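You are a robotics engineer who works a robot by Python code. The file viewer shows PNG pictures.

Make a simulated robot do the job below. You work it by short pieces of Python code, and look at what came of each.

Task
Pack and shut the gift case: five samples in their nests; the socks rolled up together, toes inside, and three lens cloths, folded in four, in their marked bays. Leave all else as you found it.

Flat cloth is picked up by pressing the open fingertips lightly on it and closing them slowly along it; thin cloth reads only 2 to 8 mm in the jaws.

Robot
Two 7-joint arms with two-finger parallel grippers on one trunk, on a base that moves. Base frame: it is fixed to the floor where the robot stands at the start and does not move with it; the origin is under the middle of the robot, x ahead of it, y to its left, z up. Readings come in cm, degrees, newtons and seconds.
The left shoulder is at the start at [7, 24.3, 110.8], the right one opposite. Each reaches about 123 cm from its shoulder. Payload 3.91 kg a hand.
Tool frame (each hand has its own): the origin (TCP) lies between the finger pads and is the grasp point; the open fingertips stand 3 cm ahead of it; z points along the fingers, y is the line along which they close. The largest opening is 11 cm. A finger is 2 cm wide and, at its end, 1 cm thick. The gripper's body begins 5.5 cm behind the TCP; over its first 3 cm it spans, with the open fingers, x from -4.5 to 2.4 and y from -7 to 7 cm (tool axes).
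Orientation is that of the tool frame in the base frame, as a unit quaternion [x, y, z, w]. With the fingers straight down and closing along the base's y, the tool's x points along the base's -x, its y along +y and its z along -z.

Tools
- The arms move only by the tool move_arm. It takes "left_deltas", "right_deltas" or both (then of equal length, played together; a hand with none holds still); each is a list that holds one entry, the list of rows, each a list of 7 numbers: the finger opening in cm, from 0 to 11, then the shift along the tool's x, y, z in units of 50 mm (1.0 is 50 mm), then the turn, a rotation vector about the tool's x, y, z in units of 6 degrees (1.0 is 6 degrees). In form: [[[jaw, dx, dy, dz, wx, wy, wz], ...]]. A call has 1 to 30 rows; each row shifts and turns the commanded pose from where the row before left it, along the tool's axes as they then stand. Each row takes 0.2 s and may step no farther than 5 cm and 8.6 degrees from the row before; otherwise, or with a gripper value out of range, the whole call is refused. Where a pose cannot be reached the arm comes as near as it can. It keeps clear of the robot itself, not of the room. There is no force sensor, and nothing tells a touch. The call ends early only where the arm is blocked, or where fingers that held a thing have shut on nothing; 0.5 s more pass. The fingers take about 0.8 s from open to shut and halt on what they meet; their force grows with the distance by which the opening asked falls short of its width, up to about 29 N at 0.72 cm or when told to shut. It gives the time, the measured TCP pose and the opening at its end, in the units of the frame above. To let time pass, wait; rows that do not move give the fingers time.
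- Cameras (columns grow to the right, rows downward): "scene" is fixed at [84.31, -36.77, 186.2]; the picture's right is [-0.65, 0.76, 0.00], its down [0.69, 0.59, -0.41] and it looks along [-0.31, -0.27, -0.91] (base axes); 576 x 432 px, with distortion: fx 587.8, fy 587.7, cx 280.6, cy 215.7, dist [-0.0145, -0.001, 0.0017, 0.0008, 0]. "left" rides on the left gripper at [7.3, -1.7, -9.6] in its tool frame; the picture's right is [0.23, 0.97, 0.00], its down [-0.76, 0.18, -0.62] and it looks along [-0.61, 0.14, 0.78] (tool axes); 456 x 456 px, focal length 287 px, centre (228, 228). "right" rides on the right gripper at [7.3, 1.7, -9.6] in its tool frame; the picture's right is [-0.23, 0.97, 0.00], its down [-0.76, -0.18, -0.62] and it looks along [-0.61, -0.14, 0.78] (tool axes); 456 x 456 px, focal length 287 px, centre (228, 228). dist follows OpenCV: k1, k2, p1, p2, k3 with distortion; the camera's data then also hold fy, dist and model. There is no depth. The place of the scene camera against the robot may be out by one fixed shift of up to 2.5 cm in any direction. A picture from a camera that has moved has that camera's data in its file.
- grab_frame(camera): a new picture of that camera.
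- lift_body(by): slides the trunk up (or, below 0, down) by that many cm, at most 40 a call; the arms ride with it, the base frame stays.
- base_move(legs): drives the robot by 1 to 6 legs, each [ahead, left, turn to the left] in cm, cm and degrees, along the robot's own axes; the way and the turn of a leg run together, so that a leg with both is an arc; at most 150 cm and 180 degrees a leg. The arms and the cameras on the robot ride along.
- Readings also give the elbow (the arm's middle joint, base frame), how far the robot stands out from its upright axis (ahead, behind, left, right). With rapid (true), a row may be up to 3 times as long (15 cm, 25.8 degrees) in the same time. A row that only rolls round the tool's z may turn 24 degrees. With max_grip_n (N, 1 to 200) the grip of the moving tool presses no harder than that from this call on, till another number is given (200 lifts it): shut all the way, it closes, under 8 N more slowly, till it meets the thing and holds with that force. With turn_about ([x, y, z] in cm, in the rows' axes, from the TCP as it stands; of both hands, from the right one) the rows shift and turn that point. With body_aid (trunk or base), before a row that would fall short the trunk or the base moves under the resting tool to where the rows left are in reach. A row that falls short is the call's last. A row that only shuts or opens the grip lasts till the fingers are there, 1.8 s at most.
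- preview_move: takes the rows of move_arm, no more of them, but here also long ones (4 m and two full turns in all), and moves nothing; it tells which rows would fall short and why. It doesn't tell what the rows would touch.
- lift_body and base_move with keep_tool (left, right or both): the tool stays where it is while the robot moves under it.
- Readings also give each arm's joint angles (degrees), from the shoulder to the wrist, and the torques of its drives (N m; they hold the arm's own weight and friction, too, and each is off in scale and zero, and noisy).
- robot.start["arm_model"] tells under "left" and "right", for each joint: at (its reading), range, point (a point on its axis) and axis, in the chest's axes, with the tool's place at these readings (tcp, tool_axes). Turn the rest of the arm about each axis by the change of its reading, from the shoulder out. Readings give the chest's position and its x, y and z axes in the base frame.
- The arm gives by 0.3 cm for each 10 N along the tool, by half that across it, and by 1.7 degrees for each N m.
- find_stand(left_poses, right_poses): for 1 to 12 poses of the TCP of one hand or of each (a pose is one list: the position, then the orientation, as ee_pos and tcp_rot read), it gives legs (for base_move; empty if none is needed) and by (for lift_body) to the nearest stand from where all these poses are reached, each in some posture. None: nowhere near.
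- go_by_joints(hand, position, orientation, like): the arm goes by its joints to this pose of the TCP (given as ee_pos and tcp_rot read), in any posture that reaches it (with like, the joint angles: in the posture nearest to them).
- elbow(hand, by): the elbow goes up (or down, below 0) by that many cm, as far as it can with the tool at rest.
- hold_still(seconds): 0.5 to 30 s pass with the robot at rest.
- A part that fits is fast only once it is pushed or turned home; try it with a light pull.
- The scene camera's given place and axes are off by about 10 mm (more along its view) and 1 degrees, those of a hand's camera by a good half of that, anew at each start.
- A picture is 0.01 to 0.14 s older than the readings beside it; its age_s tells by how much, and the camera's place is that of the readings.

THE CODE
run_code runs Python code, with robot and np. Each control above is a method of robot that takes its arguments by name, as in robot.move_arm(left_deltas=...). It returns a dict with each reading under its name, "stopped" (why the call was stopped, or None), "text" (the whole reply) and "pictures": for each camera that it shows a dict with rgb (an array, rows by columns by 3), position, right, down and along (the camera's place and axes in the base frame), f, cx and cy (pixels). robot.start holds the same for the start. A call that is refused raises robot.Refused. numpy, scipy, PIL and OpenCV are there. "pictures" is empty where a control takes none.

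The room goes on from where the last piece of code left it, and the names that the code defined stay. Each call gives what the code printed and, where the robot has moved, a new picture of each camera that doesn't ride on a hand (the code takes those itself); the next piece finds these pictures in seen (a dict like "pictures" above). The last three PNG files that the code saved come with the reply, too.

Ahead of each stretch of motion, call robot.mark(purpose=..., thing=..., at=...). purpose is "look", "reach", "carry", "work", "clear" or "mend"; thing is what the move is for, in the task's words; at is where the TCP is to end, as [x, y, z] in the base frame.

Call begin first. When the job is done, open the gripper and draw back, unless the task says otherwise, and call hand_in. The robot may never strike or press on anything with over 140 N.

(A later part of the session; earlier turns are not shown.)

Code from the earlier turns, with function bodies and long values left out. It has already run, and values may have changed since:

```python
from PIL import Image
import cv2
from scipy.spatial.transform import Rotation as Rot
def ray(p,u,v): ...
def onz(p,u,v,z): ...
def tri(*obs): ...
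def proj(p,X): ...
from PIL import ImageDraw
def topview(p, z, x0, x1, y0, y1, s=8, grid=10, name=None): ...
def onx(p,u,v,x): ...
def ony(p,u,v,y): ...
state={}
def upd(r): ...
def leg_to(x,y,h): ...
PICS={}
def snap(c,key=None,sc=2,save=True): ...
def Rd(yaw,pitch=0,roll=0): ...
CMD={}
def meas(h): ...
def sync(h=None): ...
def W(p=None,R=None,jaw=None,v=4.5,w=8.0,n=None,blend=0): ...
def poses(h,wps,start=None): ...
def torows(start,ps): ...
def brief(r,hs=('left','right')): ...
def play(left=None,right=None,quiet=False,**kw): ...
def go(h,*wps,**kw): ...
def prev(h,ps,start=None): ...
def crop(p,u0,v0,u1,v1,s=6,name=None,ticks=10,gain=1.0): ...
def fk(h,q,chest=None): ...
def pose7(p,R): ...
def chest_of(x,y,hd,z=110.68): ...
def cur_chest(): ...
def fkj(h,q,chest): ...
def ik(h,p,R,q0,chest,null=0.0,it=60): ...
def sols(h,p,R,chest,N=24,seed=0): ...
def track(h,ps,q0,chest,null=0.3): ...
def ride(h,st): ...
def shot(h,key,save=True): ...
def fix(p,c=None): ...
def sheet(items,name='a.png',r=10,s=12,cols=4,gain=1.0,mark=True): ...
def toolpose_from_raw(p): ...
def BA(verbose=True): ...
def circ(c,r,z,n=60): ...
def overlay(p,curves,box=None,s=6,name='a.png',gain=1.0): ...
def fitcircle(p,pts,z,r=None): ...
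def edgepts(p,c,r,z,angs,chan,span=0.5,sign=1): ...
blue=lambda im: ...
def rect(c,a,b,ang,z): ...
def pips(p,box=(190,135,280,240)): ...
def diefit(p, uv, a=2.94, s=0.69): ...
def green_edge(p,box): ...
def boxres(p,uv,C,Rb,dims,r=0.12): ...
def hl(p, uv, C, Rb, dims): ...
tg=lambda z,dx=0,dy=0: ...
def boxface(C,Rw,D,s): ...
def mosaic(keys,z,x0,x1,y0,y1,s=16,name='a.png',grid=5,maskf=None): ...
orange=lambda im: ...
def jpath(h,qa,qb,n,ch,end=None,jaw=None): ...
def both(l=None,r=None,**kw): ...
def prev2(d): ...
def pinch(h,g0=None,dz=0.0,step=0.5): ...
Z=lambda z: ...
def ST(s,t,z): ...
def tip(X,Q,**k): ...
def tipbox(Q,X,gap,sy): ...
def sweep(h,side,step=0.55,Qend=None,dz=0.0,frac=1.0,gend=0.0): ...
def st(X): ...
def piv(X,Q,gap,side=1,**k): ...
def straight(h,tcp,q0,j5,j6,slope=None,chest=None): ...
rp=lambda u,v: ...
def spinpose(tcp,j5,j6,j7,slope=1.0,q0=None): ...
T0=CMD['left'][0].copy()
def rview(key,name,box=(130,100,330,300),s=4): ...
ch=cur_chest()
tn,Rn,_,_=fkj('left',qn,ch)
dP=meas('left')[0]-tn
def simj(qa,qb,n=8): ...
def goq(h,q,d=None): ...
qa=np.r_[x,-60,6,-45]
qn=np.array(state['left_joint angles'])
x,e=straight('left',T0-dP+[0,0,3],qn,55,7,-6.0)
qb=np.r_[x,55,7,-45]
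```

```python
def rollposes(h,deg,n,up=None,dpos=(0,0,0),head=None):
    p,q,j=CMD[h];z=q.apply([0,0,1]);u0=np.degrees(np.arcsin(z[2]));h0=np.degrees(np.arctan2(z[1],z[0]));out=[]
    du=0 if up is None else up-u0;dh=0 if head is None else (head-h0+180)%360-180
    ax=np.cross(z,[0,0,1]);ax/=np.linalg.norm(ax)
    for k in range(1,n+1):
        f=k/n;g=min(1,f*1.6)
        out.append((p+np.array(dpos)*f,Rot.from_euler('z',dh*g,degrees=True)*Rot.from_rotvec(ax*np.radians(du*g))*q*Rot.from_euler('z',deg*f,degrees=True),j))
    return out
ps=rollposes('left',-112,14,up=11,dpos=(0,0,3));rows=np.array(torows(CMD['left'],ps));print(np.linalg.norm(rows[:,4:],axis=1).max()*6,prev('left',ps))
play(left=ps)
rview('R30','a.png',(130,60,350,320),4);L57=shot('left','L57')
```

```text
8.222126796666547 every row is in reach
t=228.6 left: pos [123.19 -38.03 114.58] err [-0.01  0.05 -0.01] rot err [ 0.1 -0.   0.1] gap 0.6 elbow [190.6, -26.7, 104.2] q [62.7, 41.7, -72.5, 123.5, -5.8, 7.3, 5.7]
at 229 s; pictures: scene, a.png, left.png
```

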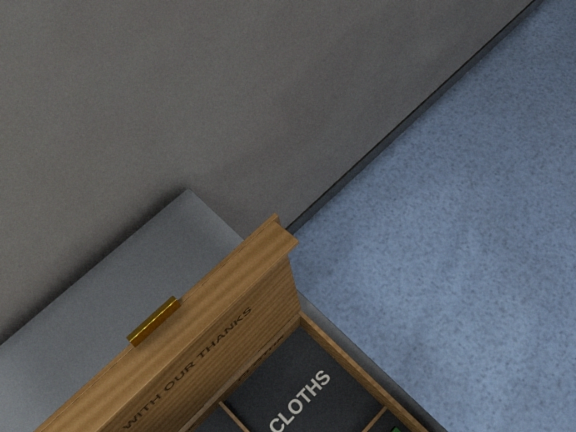

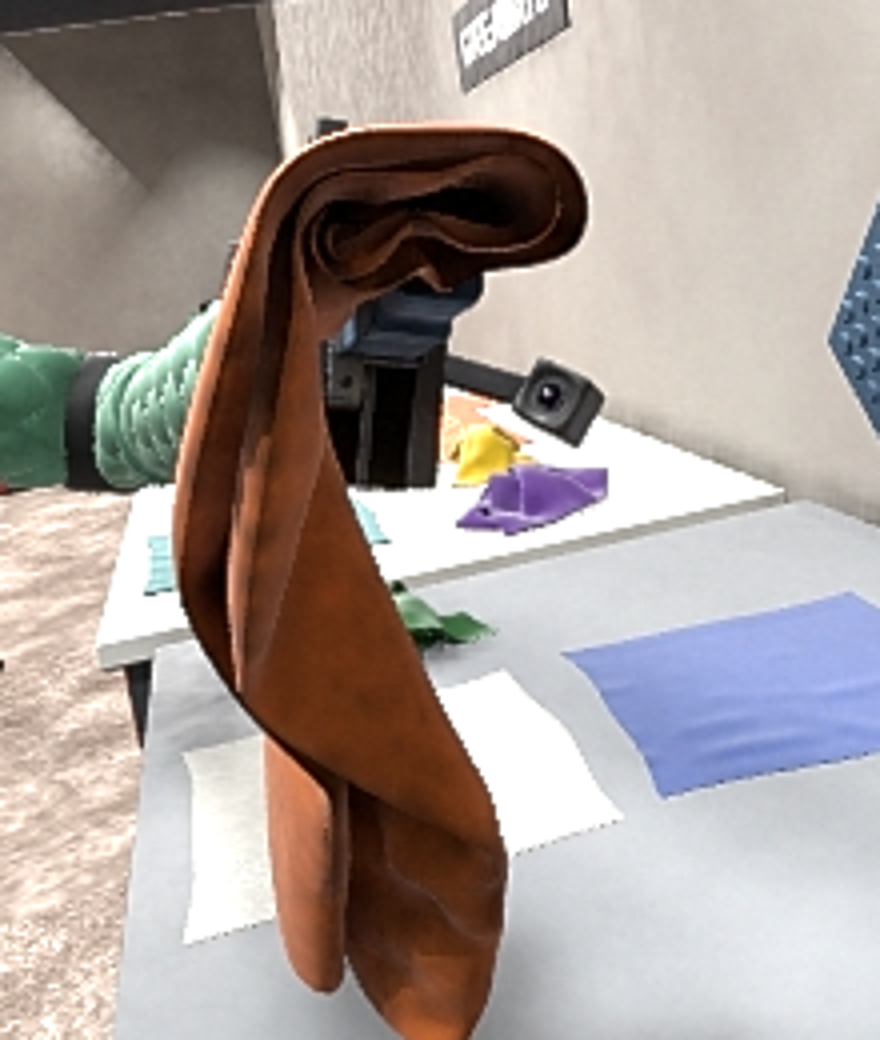

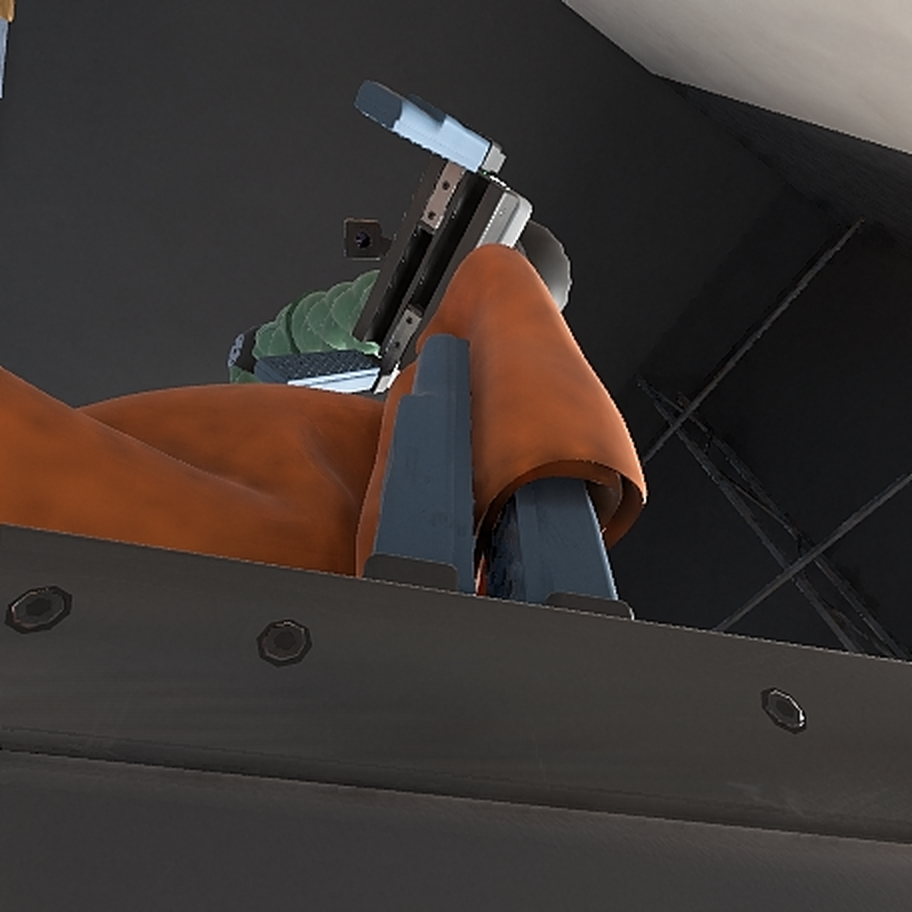

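```python
ps=rollposes('left',-96,13,up=-10,dpos=(0,0,-5));rows=np.array(torows(CMD['left'],ps));print(np.linalg.norm(rows[:,4:],axis=1).max()*6)
r1=torows(CMD['left'],ps)
for n in (0,12,16): print(robot.preview_move(left_deltas=[r1+[[0,0,0,0,0,0,-1.8]]*n])['text'])
play(left=ps)
rview('R31','a.png',(130,40,350,300),4);L58=shot('left','L58')
```

```text
7.823268547059783
every row is in reach
every row is in reach
left hand would fall short: row 27, 28, 29 (row 27: joint 7 at its end (1 is at the shoulder); short by 0.0 cm and 6.0 degrees; another posture of the arm reaches the last pose; with body_aid the robot looks for a place from which the rows are in reach)
t=235.8 left: pos [123.25 -38.08 109.56] err [ 0.05  0.   -0.03] rot err [-0.2  0.   0.2] gap 0.6 elbow [190.7, -30.6, 124.3] q [93.3, 42.4, -105.2, 124.1, 42.6, 2.9, 63.6]
at 236 s; pictures: scene, a.png, left.png
```

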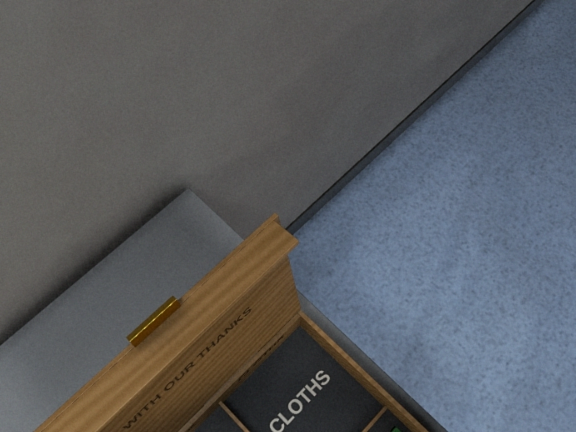

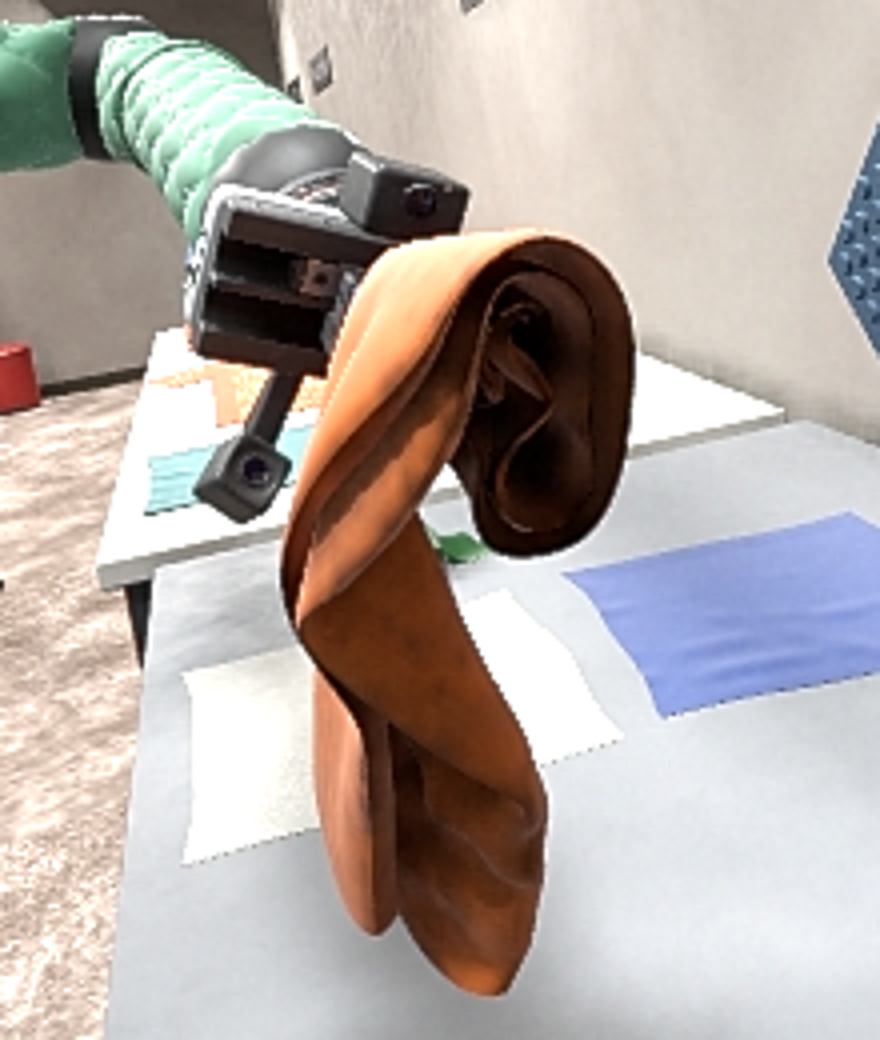

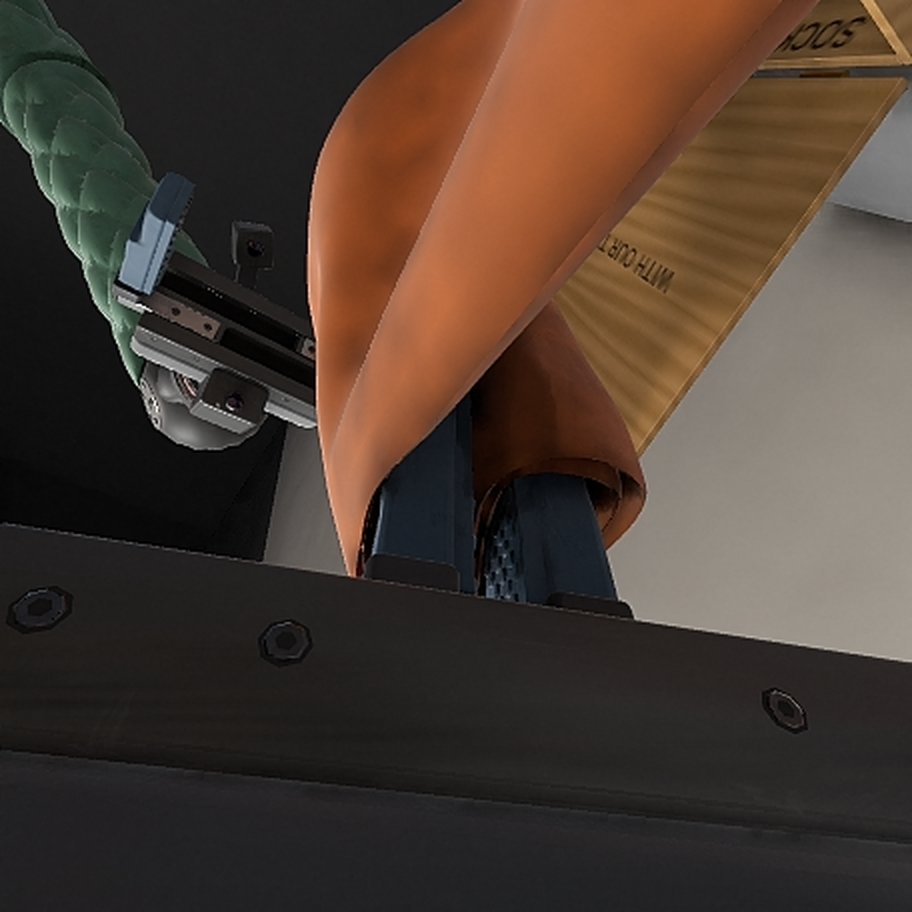

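```python
shot('right','R32');shot('left','L59');rview('R32','a.png')
for k,v in state.items():
    if k!='arm_model': print(k,v)
```

```text
stopped None
time 235.8
left_ee_pos [123.25, -38.08, 109.56]
left_tcp_rot [0.751, 0.156, -0.631, -0.119]
left_finger_gap 0.6
left_joint angles [93.3, 42.4, -105.2, 124.1, 42.6, 2.9, 63.6]
left_joint torques [36.38, -6.61, 16.8, 2.25, 0.8, 0.29, -0.04]
left_elbow [190.7, -30.6, 124.3]
right_ee_pos [106.16, -33.92, 114.56]
right_tcp_rot [0.066, 0.923, -0.028, 0.379]
right_finger_gap 10.99
right_joint angles [77.7, 74.3, -68.9, 126.5, 119.4, -62.9, -39.5]
right_joint torques [21.88, 9.28, 18.08, 2.51, 0.52, 0.69, 0.32]
right_elbow [59.9, 5.4, 120.3]
trunk travel left (down, up) [-67.3, 26.7]
robot x, y, heading [137.29, 23.44, -95.0]
stands out [68.0, 27.0, 67.0, 84.0]
chest position [136.82, 22.64, 122.74]
chest axes [[-0.0869, -0.9962, -0.0082], [0.9962, -0.0869, 0.0019], [-0.0026, -0.0081, 1.0]]
cut short leg 1, 2
left joints allow a turn about the tool's z of [350.0, -140.0]
right joints allow a turn about the tool's z of [210.0, -130.0]
at 236 s; pictures: right.png, left.png, a.png
```

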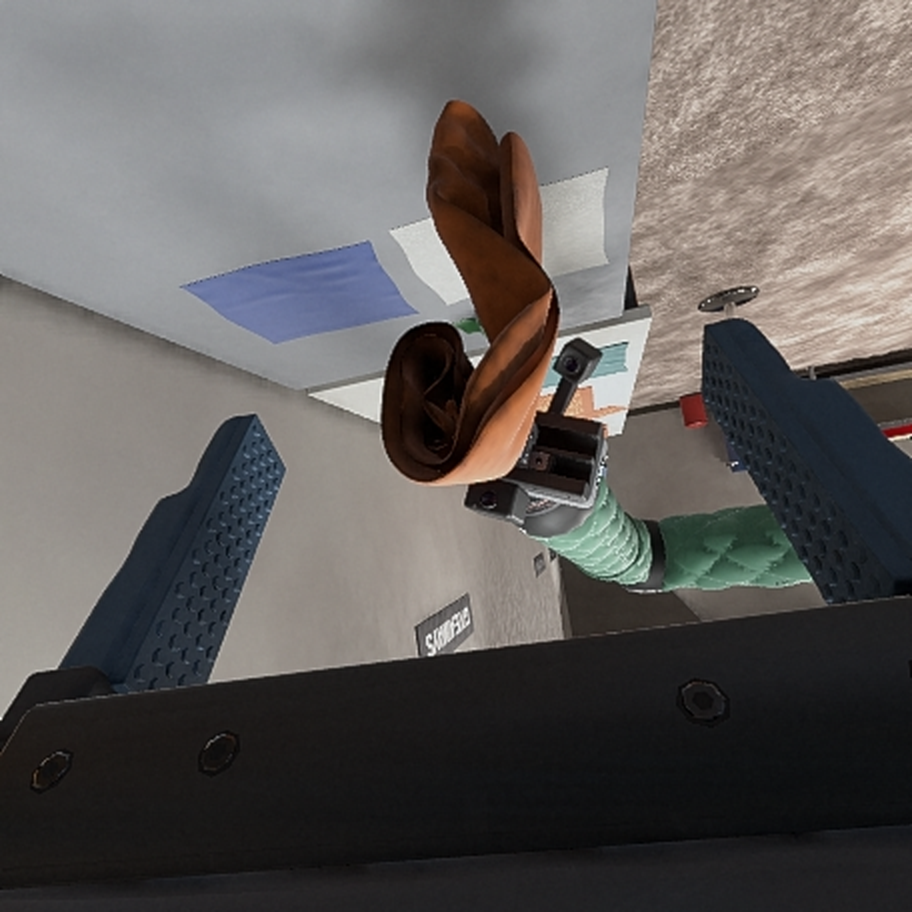

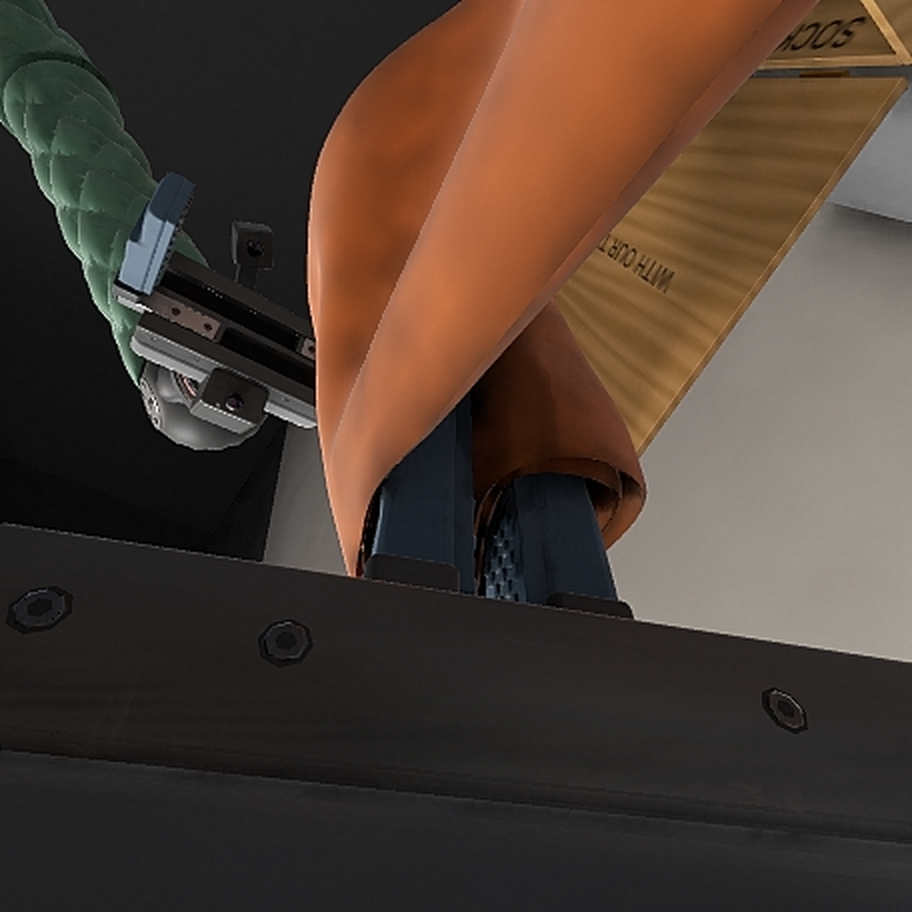

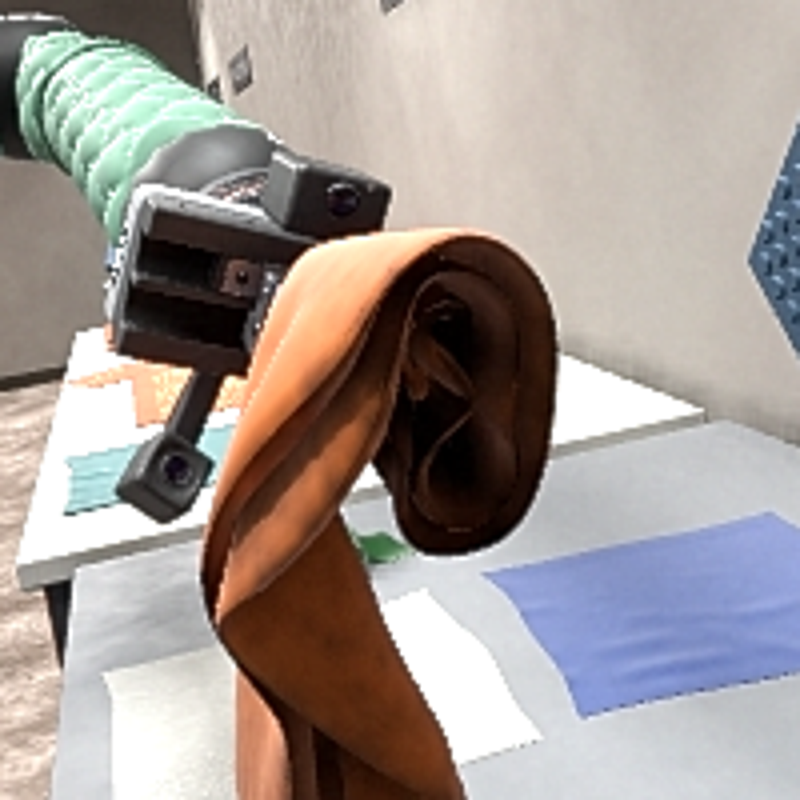

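```python
for deg,n in((-154,20),(-200,25),(-230,29)):
    print(deg,prev('left',rollposes('left',deg,n)))
print(prev('left',rollposes('left',-200,26,up=-12)))
```

```text
-154 left hand would fall short: row 20 (row 20: joint 7 at its end (1 is at the shoulder); short by 0.0 cm and 7.0 degrees; another posture of the arm reaches the last pose; with body_aid the robot looks for a place from which the rows are in reach)
-200 left hand would fall short: row 19, 20, 21, 22, 23, 24, 25 (row 19: joint 7 at its end (1 is at the shoulder); short by 0.0 cm and 8.0 degrees; another posture of the arm reaches the last pose; with body_aid the robot looks for a place from which the rows are in reach)
-230 left hand would fall short: row 19 (row 19: joint 7 at its end (1 is at the shoulder); short by 0.0 cm and 6.0 degrees; another posture of the arm reaches the last pose; with body_aid the robot looks for a place from which the rows are in reach)
left hand would fall short: row 20 (row 20: joint 7 at its end (1 is at the shoulder); short by 0.0 cm and 7.0 degrees; another posture of the arm reaches the last pose; with body_aid the robot looks for a place from which the rows are in reach)
at 236 s; pictures: scene
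```

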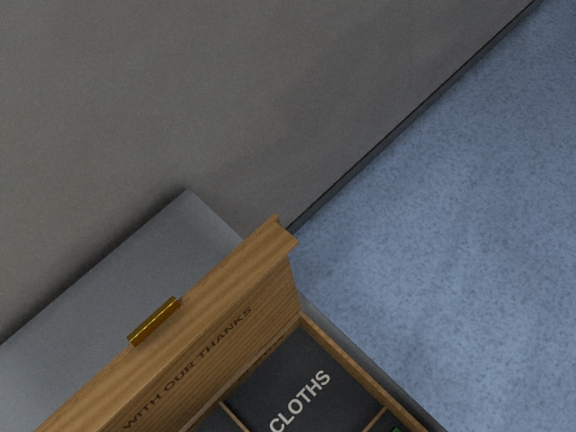

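```python
ch=cur_chest();qa=np.array(state['left_joint angles'])
for j6 in (12,-12):
    qb=qa.copy();qb[4]=150;qb[5]=j6;print(j6);simj(qa,qb,4)
    ps=jpath('left',qa,qb,16,ch)
    ps2=[ps[-1]]
    p,q,j=ps[-1]
    more=[(p,q*Rot.from_euler('z',-8*k,degrees=True),j) for k in range(1,15)]
    print(prev('left',ps+more))
```

```text
12
[123.3 -38.2 109.5] elbow [191. -31. 124.] up -10 head 181 roll 0
[123.1 -38.4 110.5] elbow [191. -31. 124.] up -7 head 182 roll -27
[123.1 -39.3 111.2] elbow [191. -31. 124.] up -5 head 185 roll -53
[123.3 -40.8 111.3] elbow [191. -31. 124.] up -4 head 189 roll -80
[123.7 -42.4 110.5] elbow [191. -31. 124.] up -7 head 194 roll -106
every row is in reach
-12
[123.3 -38.2 109.5] elbow [191. -31. 124.] up -10 head 181 roll 0
[123.5 -38.9 108.6] elbow [191. -31. 124.] up -13 head 183 roll -27
[123.8 -38.5 107.4] elbow [191. -31. 124.] up -16 head 182 roll -54
[124.  -37.1 106.8] elbow [191. -31. 124.] up -18 head 178 roll -80
[124.  -35.2 107.3] elbow [191. -31. 124.] up -17 head 172 roll -107
left hand would fall short: row 20, 21, 22, 23, 24, 25, 26, 27, 28, 29, 30 (row 20: joint 3, 7 at its end (1 is at the shoulder); short by 0.1 cm and 7.0 degrees; another posture of the arm reaches the last pose; with body_aid the robot looks for a place from which the rows are in reach)
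at 236 s; pictures: scene
```

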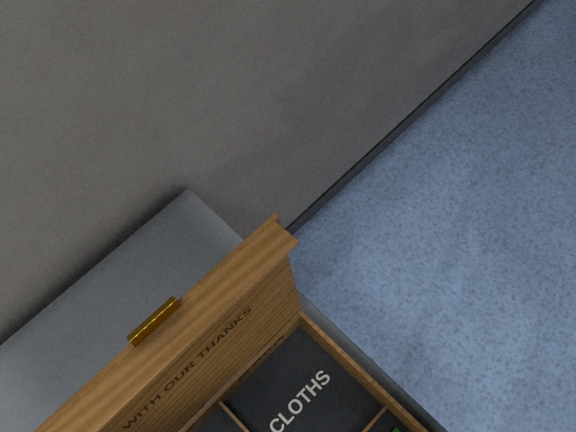

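```python
qb=qa.copy();qb[4]=150;qb[5]=12
psW=jpath('left',qa,qb,16,ch)
robot.mark(purpose='work',thing='socks',at=psW[-1][0].round(1).tolist())
play(left=psW[:12]);rview('R33','a.png',box=(130,40,330,280));shot('left','L60')
```

```text
t=239.9 left: pos [123.58 -40.32 111.81] err [0.01 0.01 0.04] rot err [-0.2  0.2 -0.1] gap 0.6 elbow [191.0, -27.0, 105.7] q [64.5, 42.4, -72.0, 124.8, 67.3, -15.1, 108.5]
at 241 s; pictures: scene, a.png, left.png
```

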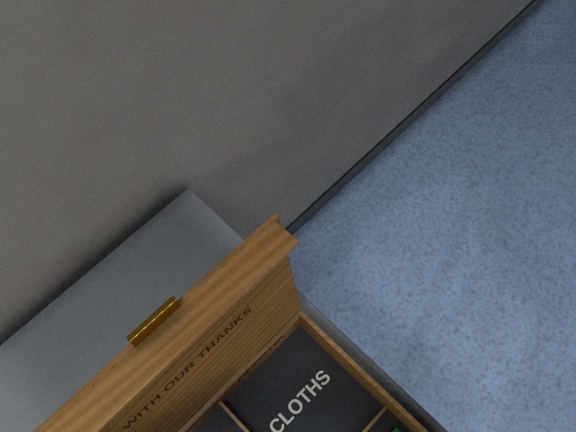

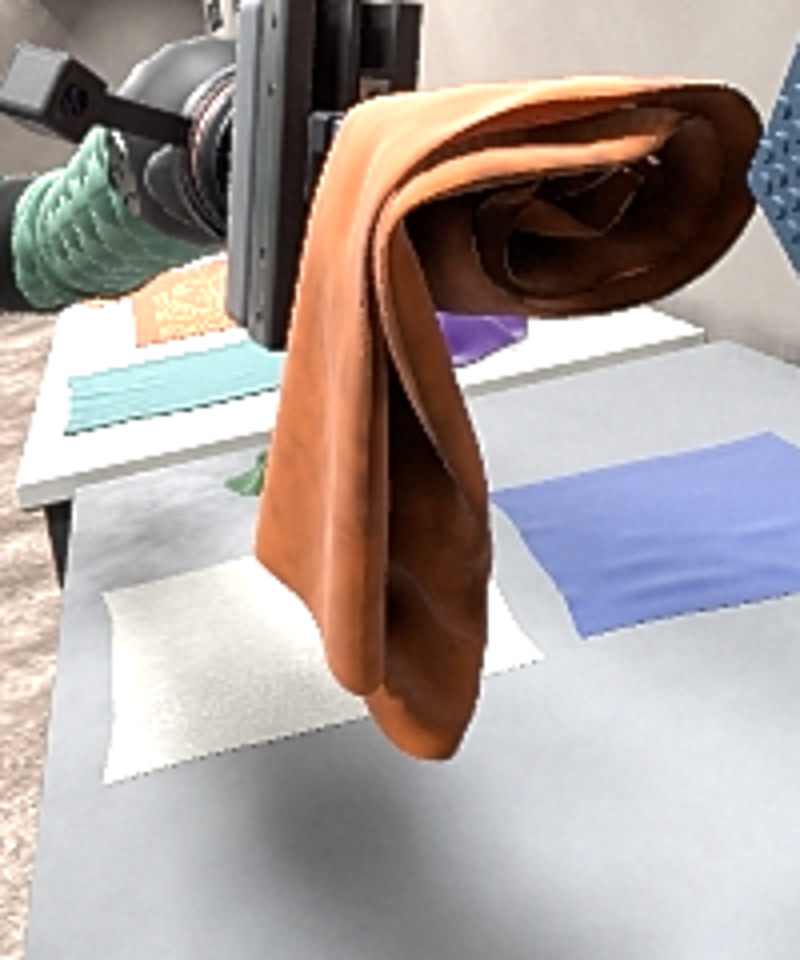

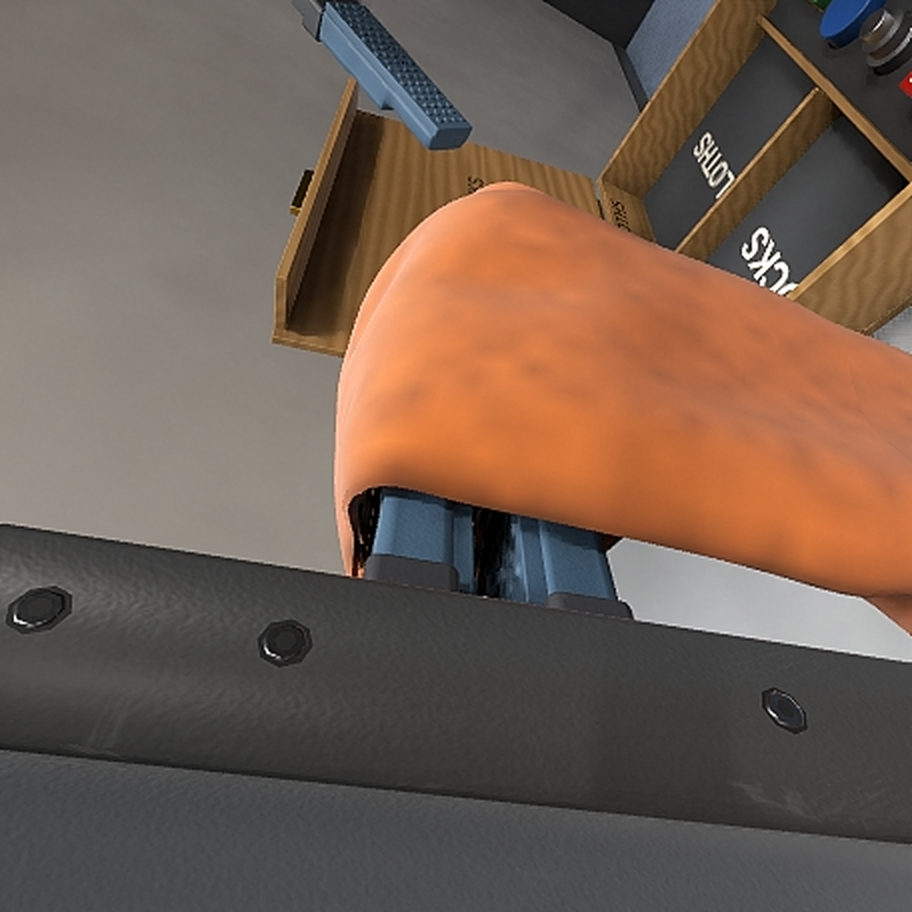

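```python
print(state["left joints allow a turn about the tool's z of"])
for deg,n in((-74,10),(-100,13),(-130,17)):
    print(deg,prev('left',rollposes('left',deg,n)))
    print(deg,prev('left',rollposes('left',deg,n,up=-10)))
    print(deg,prev('left',rollposes('left',deg,n,up=-10,head=180)))
    print(deg,prev('left',rollposes('left',deg,n,up=-10,head=170)))
    print(deg,prev('left',rollposes('left',deg,n,up=5,head=180)))
```

```text
[360.0, -100.0]
-74 every row is in reach
-74 every row is in reach
-74 every row is in reach
-74 every row is in reach
-74 every row is in reach
-100 every row is in reach
-100 every row is in reach
-100 every row is in reach
-100 every row is in reach
-100 every row is in reach
-130 left hand would fall short: row 14, 15, 16, 17 (row 14: the arm would meet the robot's body; short by 0.0 cm and 4.0 degrees; another posture of the arm reaches the last pose; with body_aid the robot looks for a place from which the rows are in reach)
-130 left hand would fall short: row 14, 15, 16, 17 (row 14: the arm would meet the robot's body; short by 0.0 cm and 7.0 degrees; another posture of the arm reaches the last pose; with body_aid the robot looks for a place from which the rows are in reach)
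-130 every row is in reach
-130 every row is in reach
-130 every row is in reach
at 245 s; pictures: scene
```

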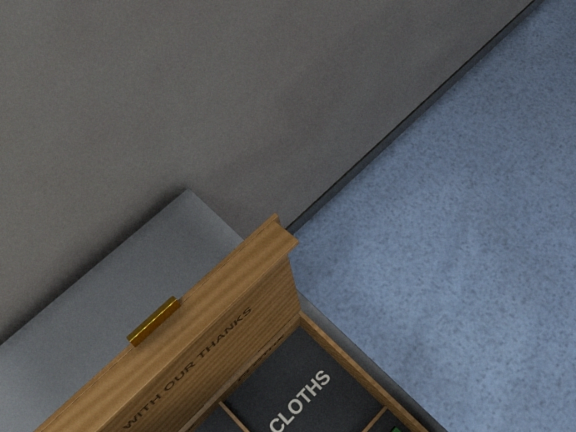

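```python
pL=np.array([123.6,-32.5,113.0]);RL=Rd(0,-82)
ps=poses('left',[W(pL,RL,w=7.5)])
print(len(ps),np.degrees((CMD['left'][1].inv()*RL).as_rotvec()))
t=prev('left',ps);print(t)
if 'every row' in t:
    robot.mark(purpose='work',thing='socks',at=pL.tolist())
    play(left=ps);rview('R34','a.png',box=(110,60,310,300));shot('left','L61')
```

```text
11 [ -9.98836898   3.17598207 -77.33484554]
every row is in reach
t=252.1 left: pos [123.61 -32.45 112.93] err [ 0.01  0.05 -0.07] rot err [ 0.  -0.2  0.2] gap 0.6 elbow [189.4, -25.0, 99.3] q [55.1, 39.7, -60.3, 131.1, 80.2, -29.1, 172.6]
at 253 s; pictures: scene, a.png, left.png
```

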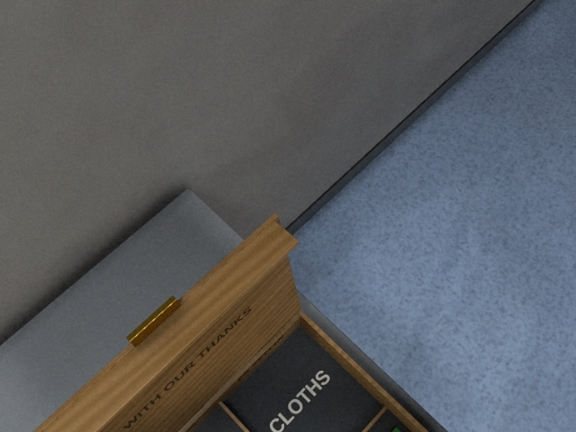

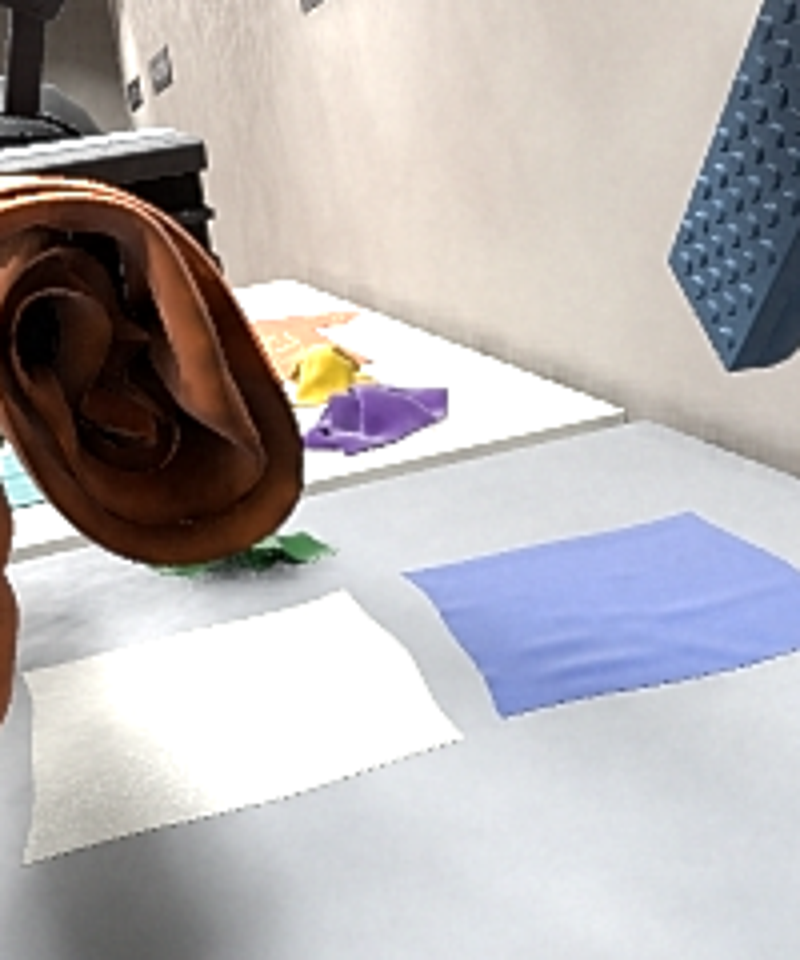

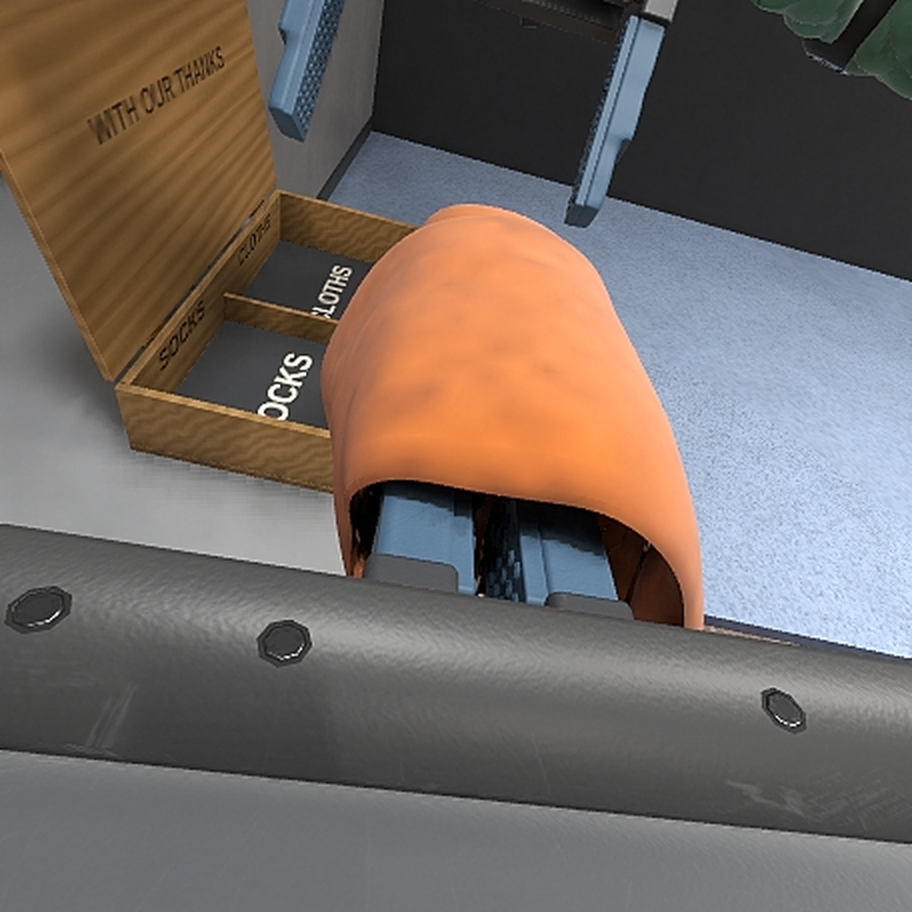

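```python
def planeview(p,O,ex,ey,a0,a1,b0,b1,s=40,grid=2,name=None,gain=1.0):
    """picture re-projected on plane O+a*ex+b*ey; right=ex, up=ey"""
    Wd=int((a1-a0)*s);H=int((b1-b0)*s)
    A,B=np.meshgrid(a0+(np.arange(Wd)+.5)/s,b1-(np.arange(H)+.5)/s)
    Pn=np.array(O)+A.ravel()[:,None]*np.array(ex)+B.ravel()[:,None]*np.array(ey)
    uv=proj(p,Pn).astype(np.float32)
    im=cv2.remap(p['rgb'],uv[:,0].reshape(H,Wd)-.5,uv[:,1].reshape(H,Wd)-.5,cv2.INTER_CUBIC)
    im=Image.fromarray(np.clip(im*gain,0,255).astype(np.uint8));d=ImageDraw.Draw(im,'RGBA')
    for a in np.arange(np.ceil(a0/grid)*grid,a1,grid): d.line([((a-a0)*s,0),((a-a0)*s,H)],fill=(0,255,255,70));d.text(((a-a0)*s+2,2),f'{a:g}',fill=(255,255,0))
    for b in np.arange(np.ceil(b0/grid)*grid,b1,grid): d.line([(0,(b1-b)*s),(Wd,(b1-b)*s)],fill=(0,255,255,70));d.text((2,(b1-b)*s+2),f'{b:g}',fill=(255,255,0))
    if name: im.save(name)
    return im
P,Q=meas('left')
planeview(PICS['R34'],P+Q.apply([0,0,6.5]),[0,-1,0],Q.apply([1,0,0]),-9,9,-13,6,s=45,name='a.png',gain=1.5)
planeview(PICS['L61'],P+Q.apply([1.8,0,0]),Q.apply([0,1,0]),Q.apply([0,0,1]),-7,7,-5,12,s=45,name='b.png')
print(PICS['R34']['position'])
```

```text
[ 94.45447976 -30.76364656 115.48761301]
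at 253 s; pictures: a.png, b.png
```

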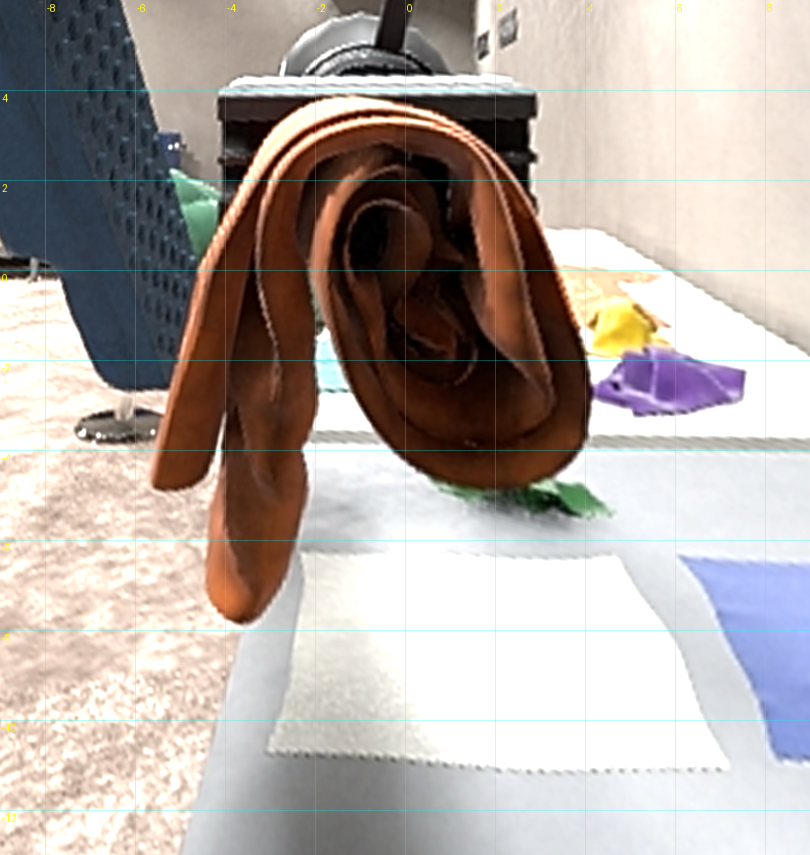

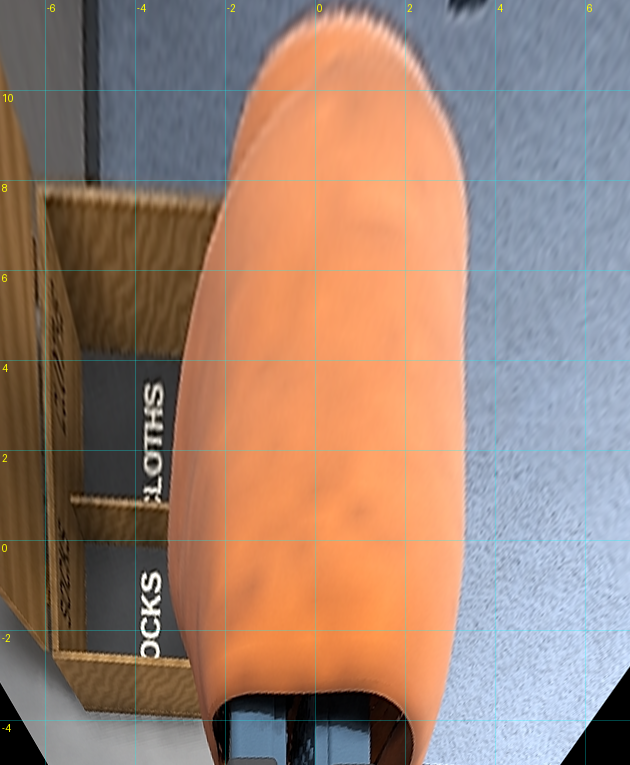

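```python
P,Q=meas('left')
G=P+Q.apply([-0.3,0.6,4.35])-np.array([0.2,0.15,0.1]);RG=Rd(0,8)
pre=G-RG.apply([0,0,5.5])
ps=poses('right',[W(pre,RG,blend=2.5,w=7.5),W(G,RG,v=2.0)])
t=prev('right',ps);print(G,len(ps),t)
if 'every row' in t:
    robot.mark(purpose='reach',thing='socks',at=G.round(1).tolist())
    play(right=ps);shot('right','R35');shot('left','L62')
```

```text
[119.14719976 -32.00172673 111.9117935 ] 8 every row is in reach
t=257.9 right: pos [119.34 -31.94 111.9 ] err [ 0.19  0.06 -0.01] rot err [-0.  -0.1 -0.1] gap 10.99 elbow [70.0, -15.0, 123.4] q [90.0, 50.3, -78.8, 130.4, 98.9, -90.6, -14.4]
at 258 s; pictures: scene, right.png, left.png
```

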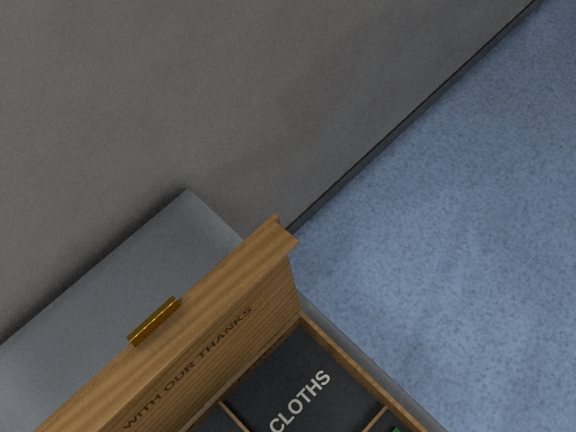

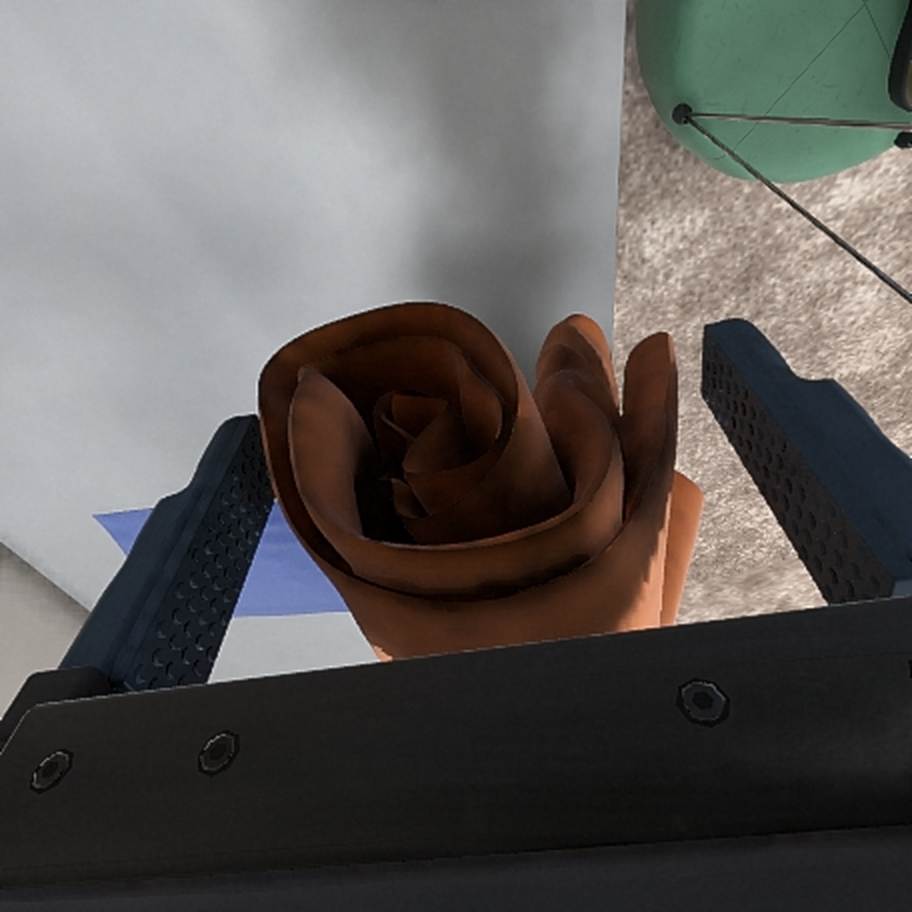

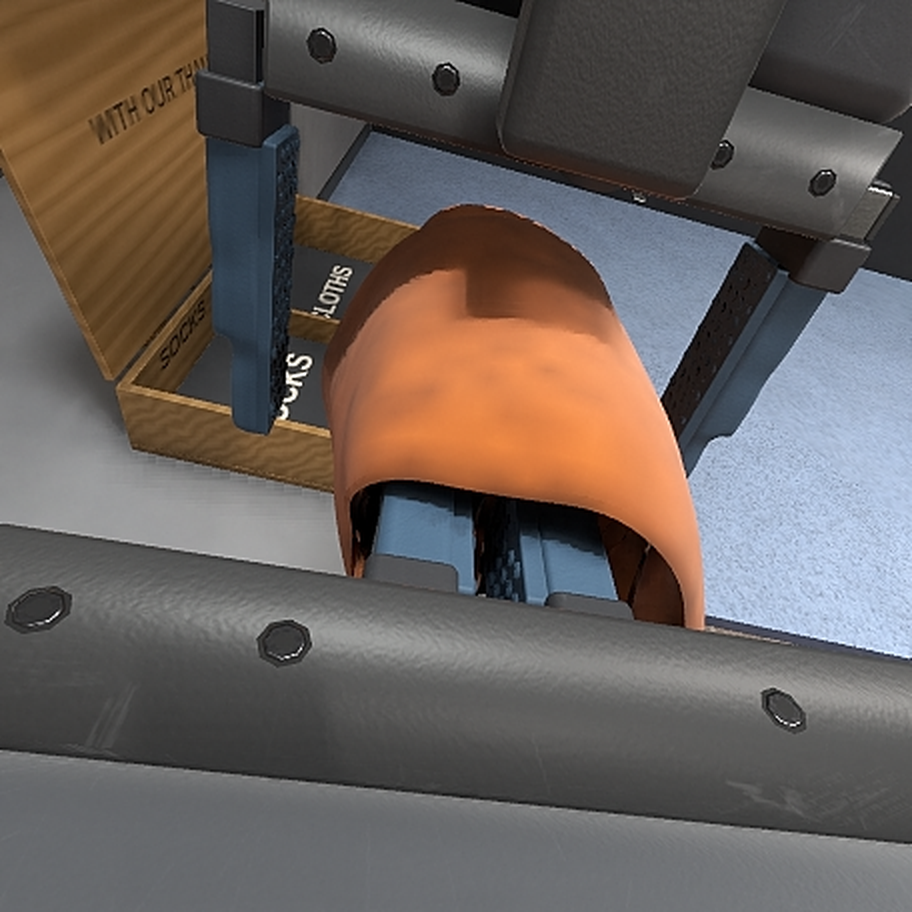

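```python
P,Q=meas('left');O=P+Q.apply([0,0,6.5])
def uv34(a,b): return proj(PICS['R34'],[O+a*np.array([0,-1,0])+b*Q.apply([1,0,0])])[0]
for nm,ab,uv in (('heel inner',(3.25,-3.1),(303,370)),('heel outer',(4.05,-3.3),(262,375)),('top outer',(-0.3,3.45),(460,600)),('top inner',(-0.3,3.0),(450,546)),('inner loop top',(-0.4,1.55),(440,472)),('cuff outer',(-5.4,-4.8),(668,335)),('cuff inner',(-3.7,-7.8),(580,316)),('bottom',(1.8,-4.8),(390,305))):
    r=tri((PICS['R34'],*uv34(*ab)),(PICS['R35'],uv[0]/2,uv[1]/2));X=r[0] if isinstance(r,tuple) else r
    print(nm,Q.inv().apply(X-P).round(1),r[1:] if isinstance(r,tuple) else '')
crop(PICS['R35'],110,130,370,340,4,'a.png',ticks=0,gain=2.0)
```

```text
heel inner [-3.2 -3.3  6.2] ([0.05, 0.05],)
heel outer [-3.4 -4.2  6.3] ([0.1, 0.1],)
top outer [3.2 0.3 5.1] ([0.1, 0.1],)
top inner [2.9 0.4 6. ] ([0.1, 0.1],)
inner loop top [1.5 0.4 6.3] ([0.02, 0.02],)
cuff outer [-6.3  6.   3.5] ([0.15, 0.15],)
cuff inner [-10.3   4.1   2.6] ([0.1, 0.1],)
bottom [-4.7 -1.4  6.8] ([0.37, 0.37],)
at 258 s; pictures: a.png
```

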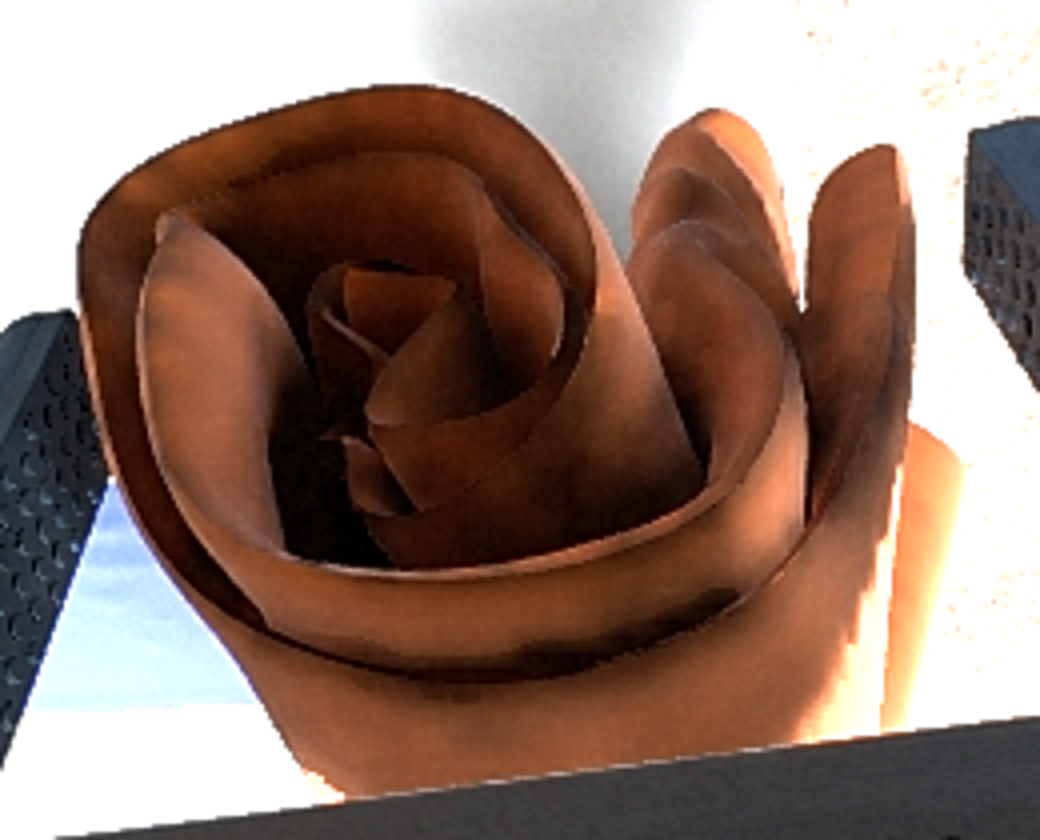

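```python
robot.mark(purpose='reach',thing='socks',at=G.round(1).tolist())
G2=G+np.array([0,-0.45,0])
ps=poses('right',[W(G2,RG,jaw=3.0,n=6),W(jaw=0.0,n=1)])
play(right=ps,max_grip_n=12);shot('right','R36');shot('left','L63')
```

```text
t=267.9 right: pos [119.31 -32.32 111.96] err [0.16 0.13 0.05] rot err [-0.1 -0.   0.1] gap 3.38 elbow [70.1, -15.2, 123.4] q [89.9, 50.1, -78.7, 129.9, 98.9, -90.9, -14.5]
at 269 s; pictures: scene, right.png, left.png
```

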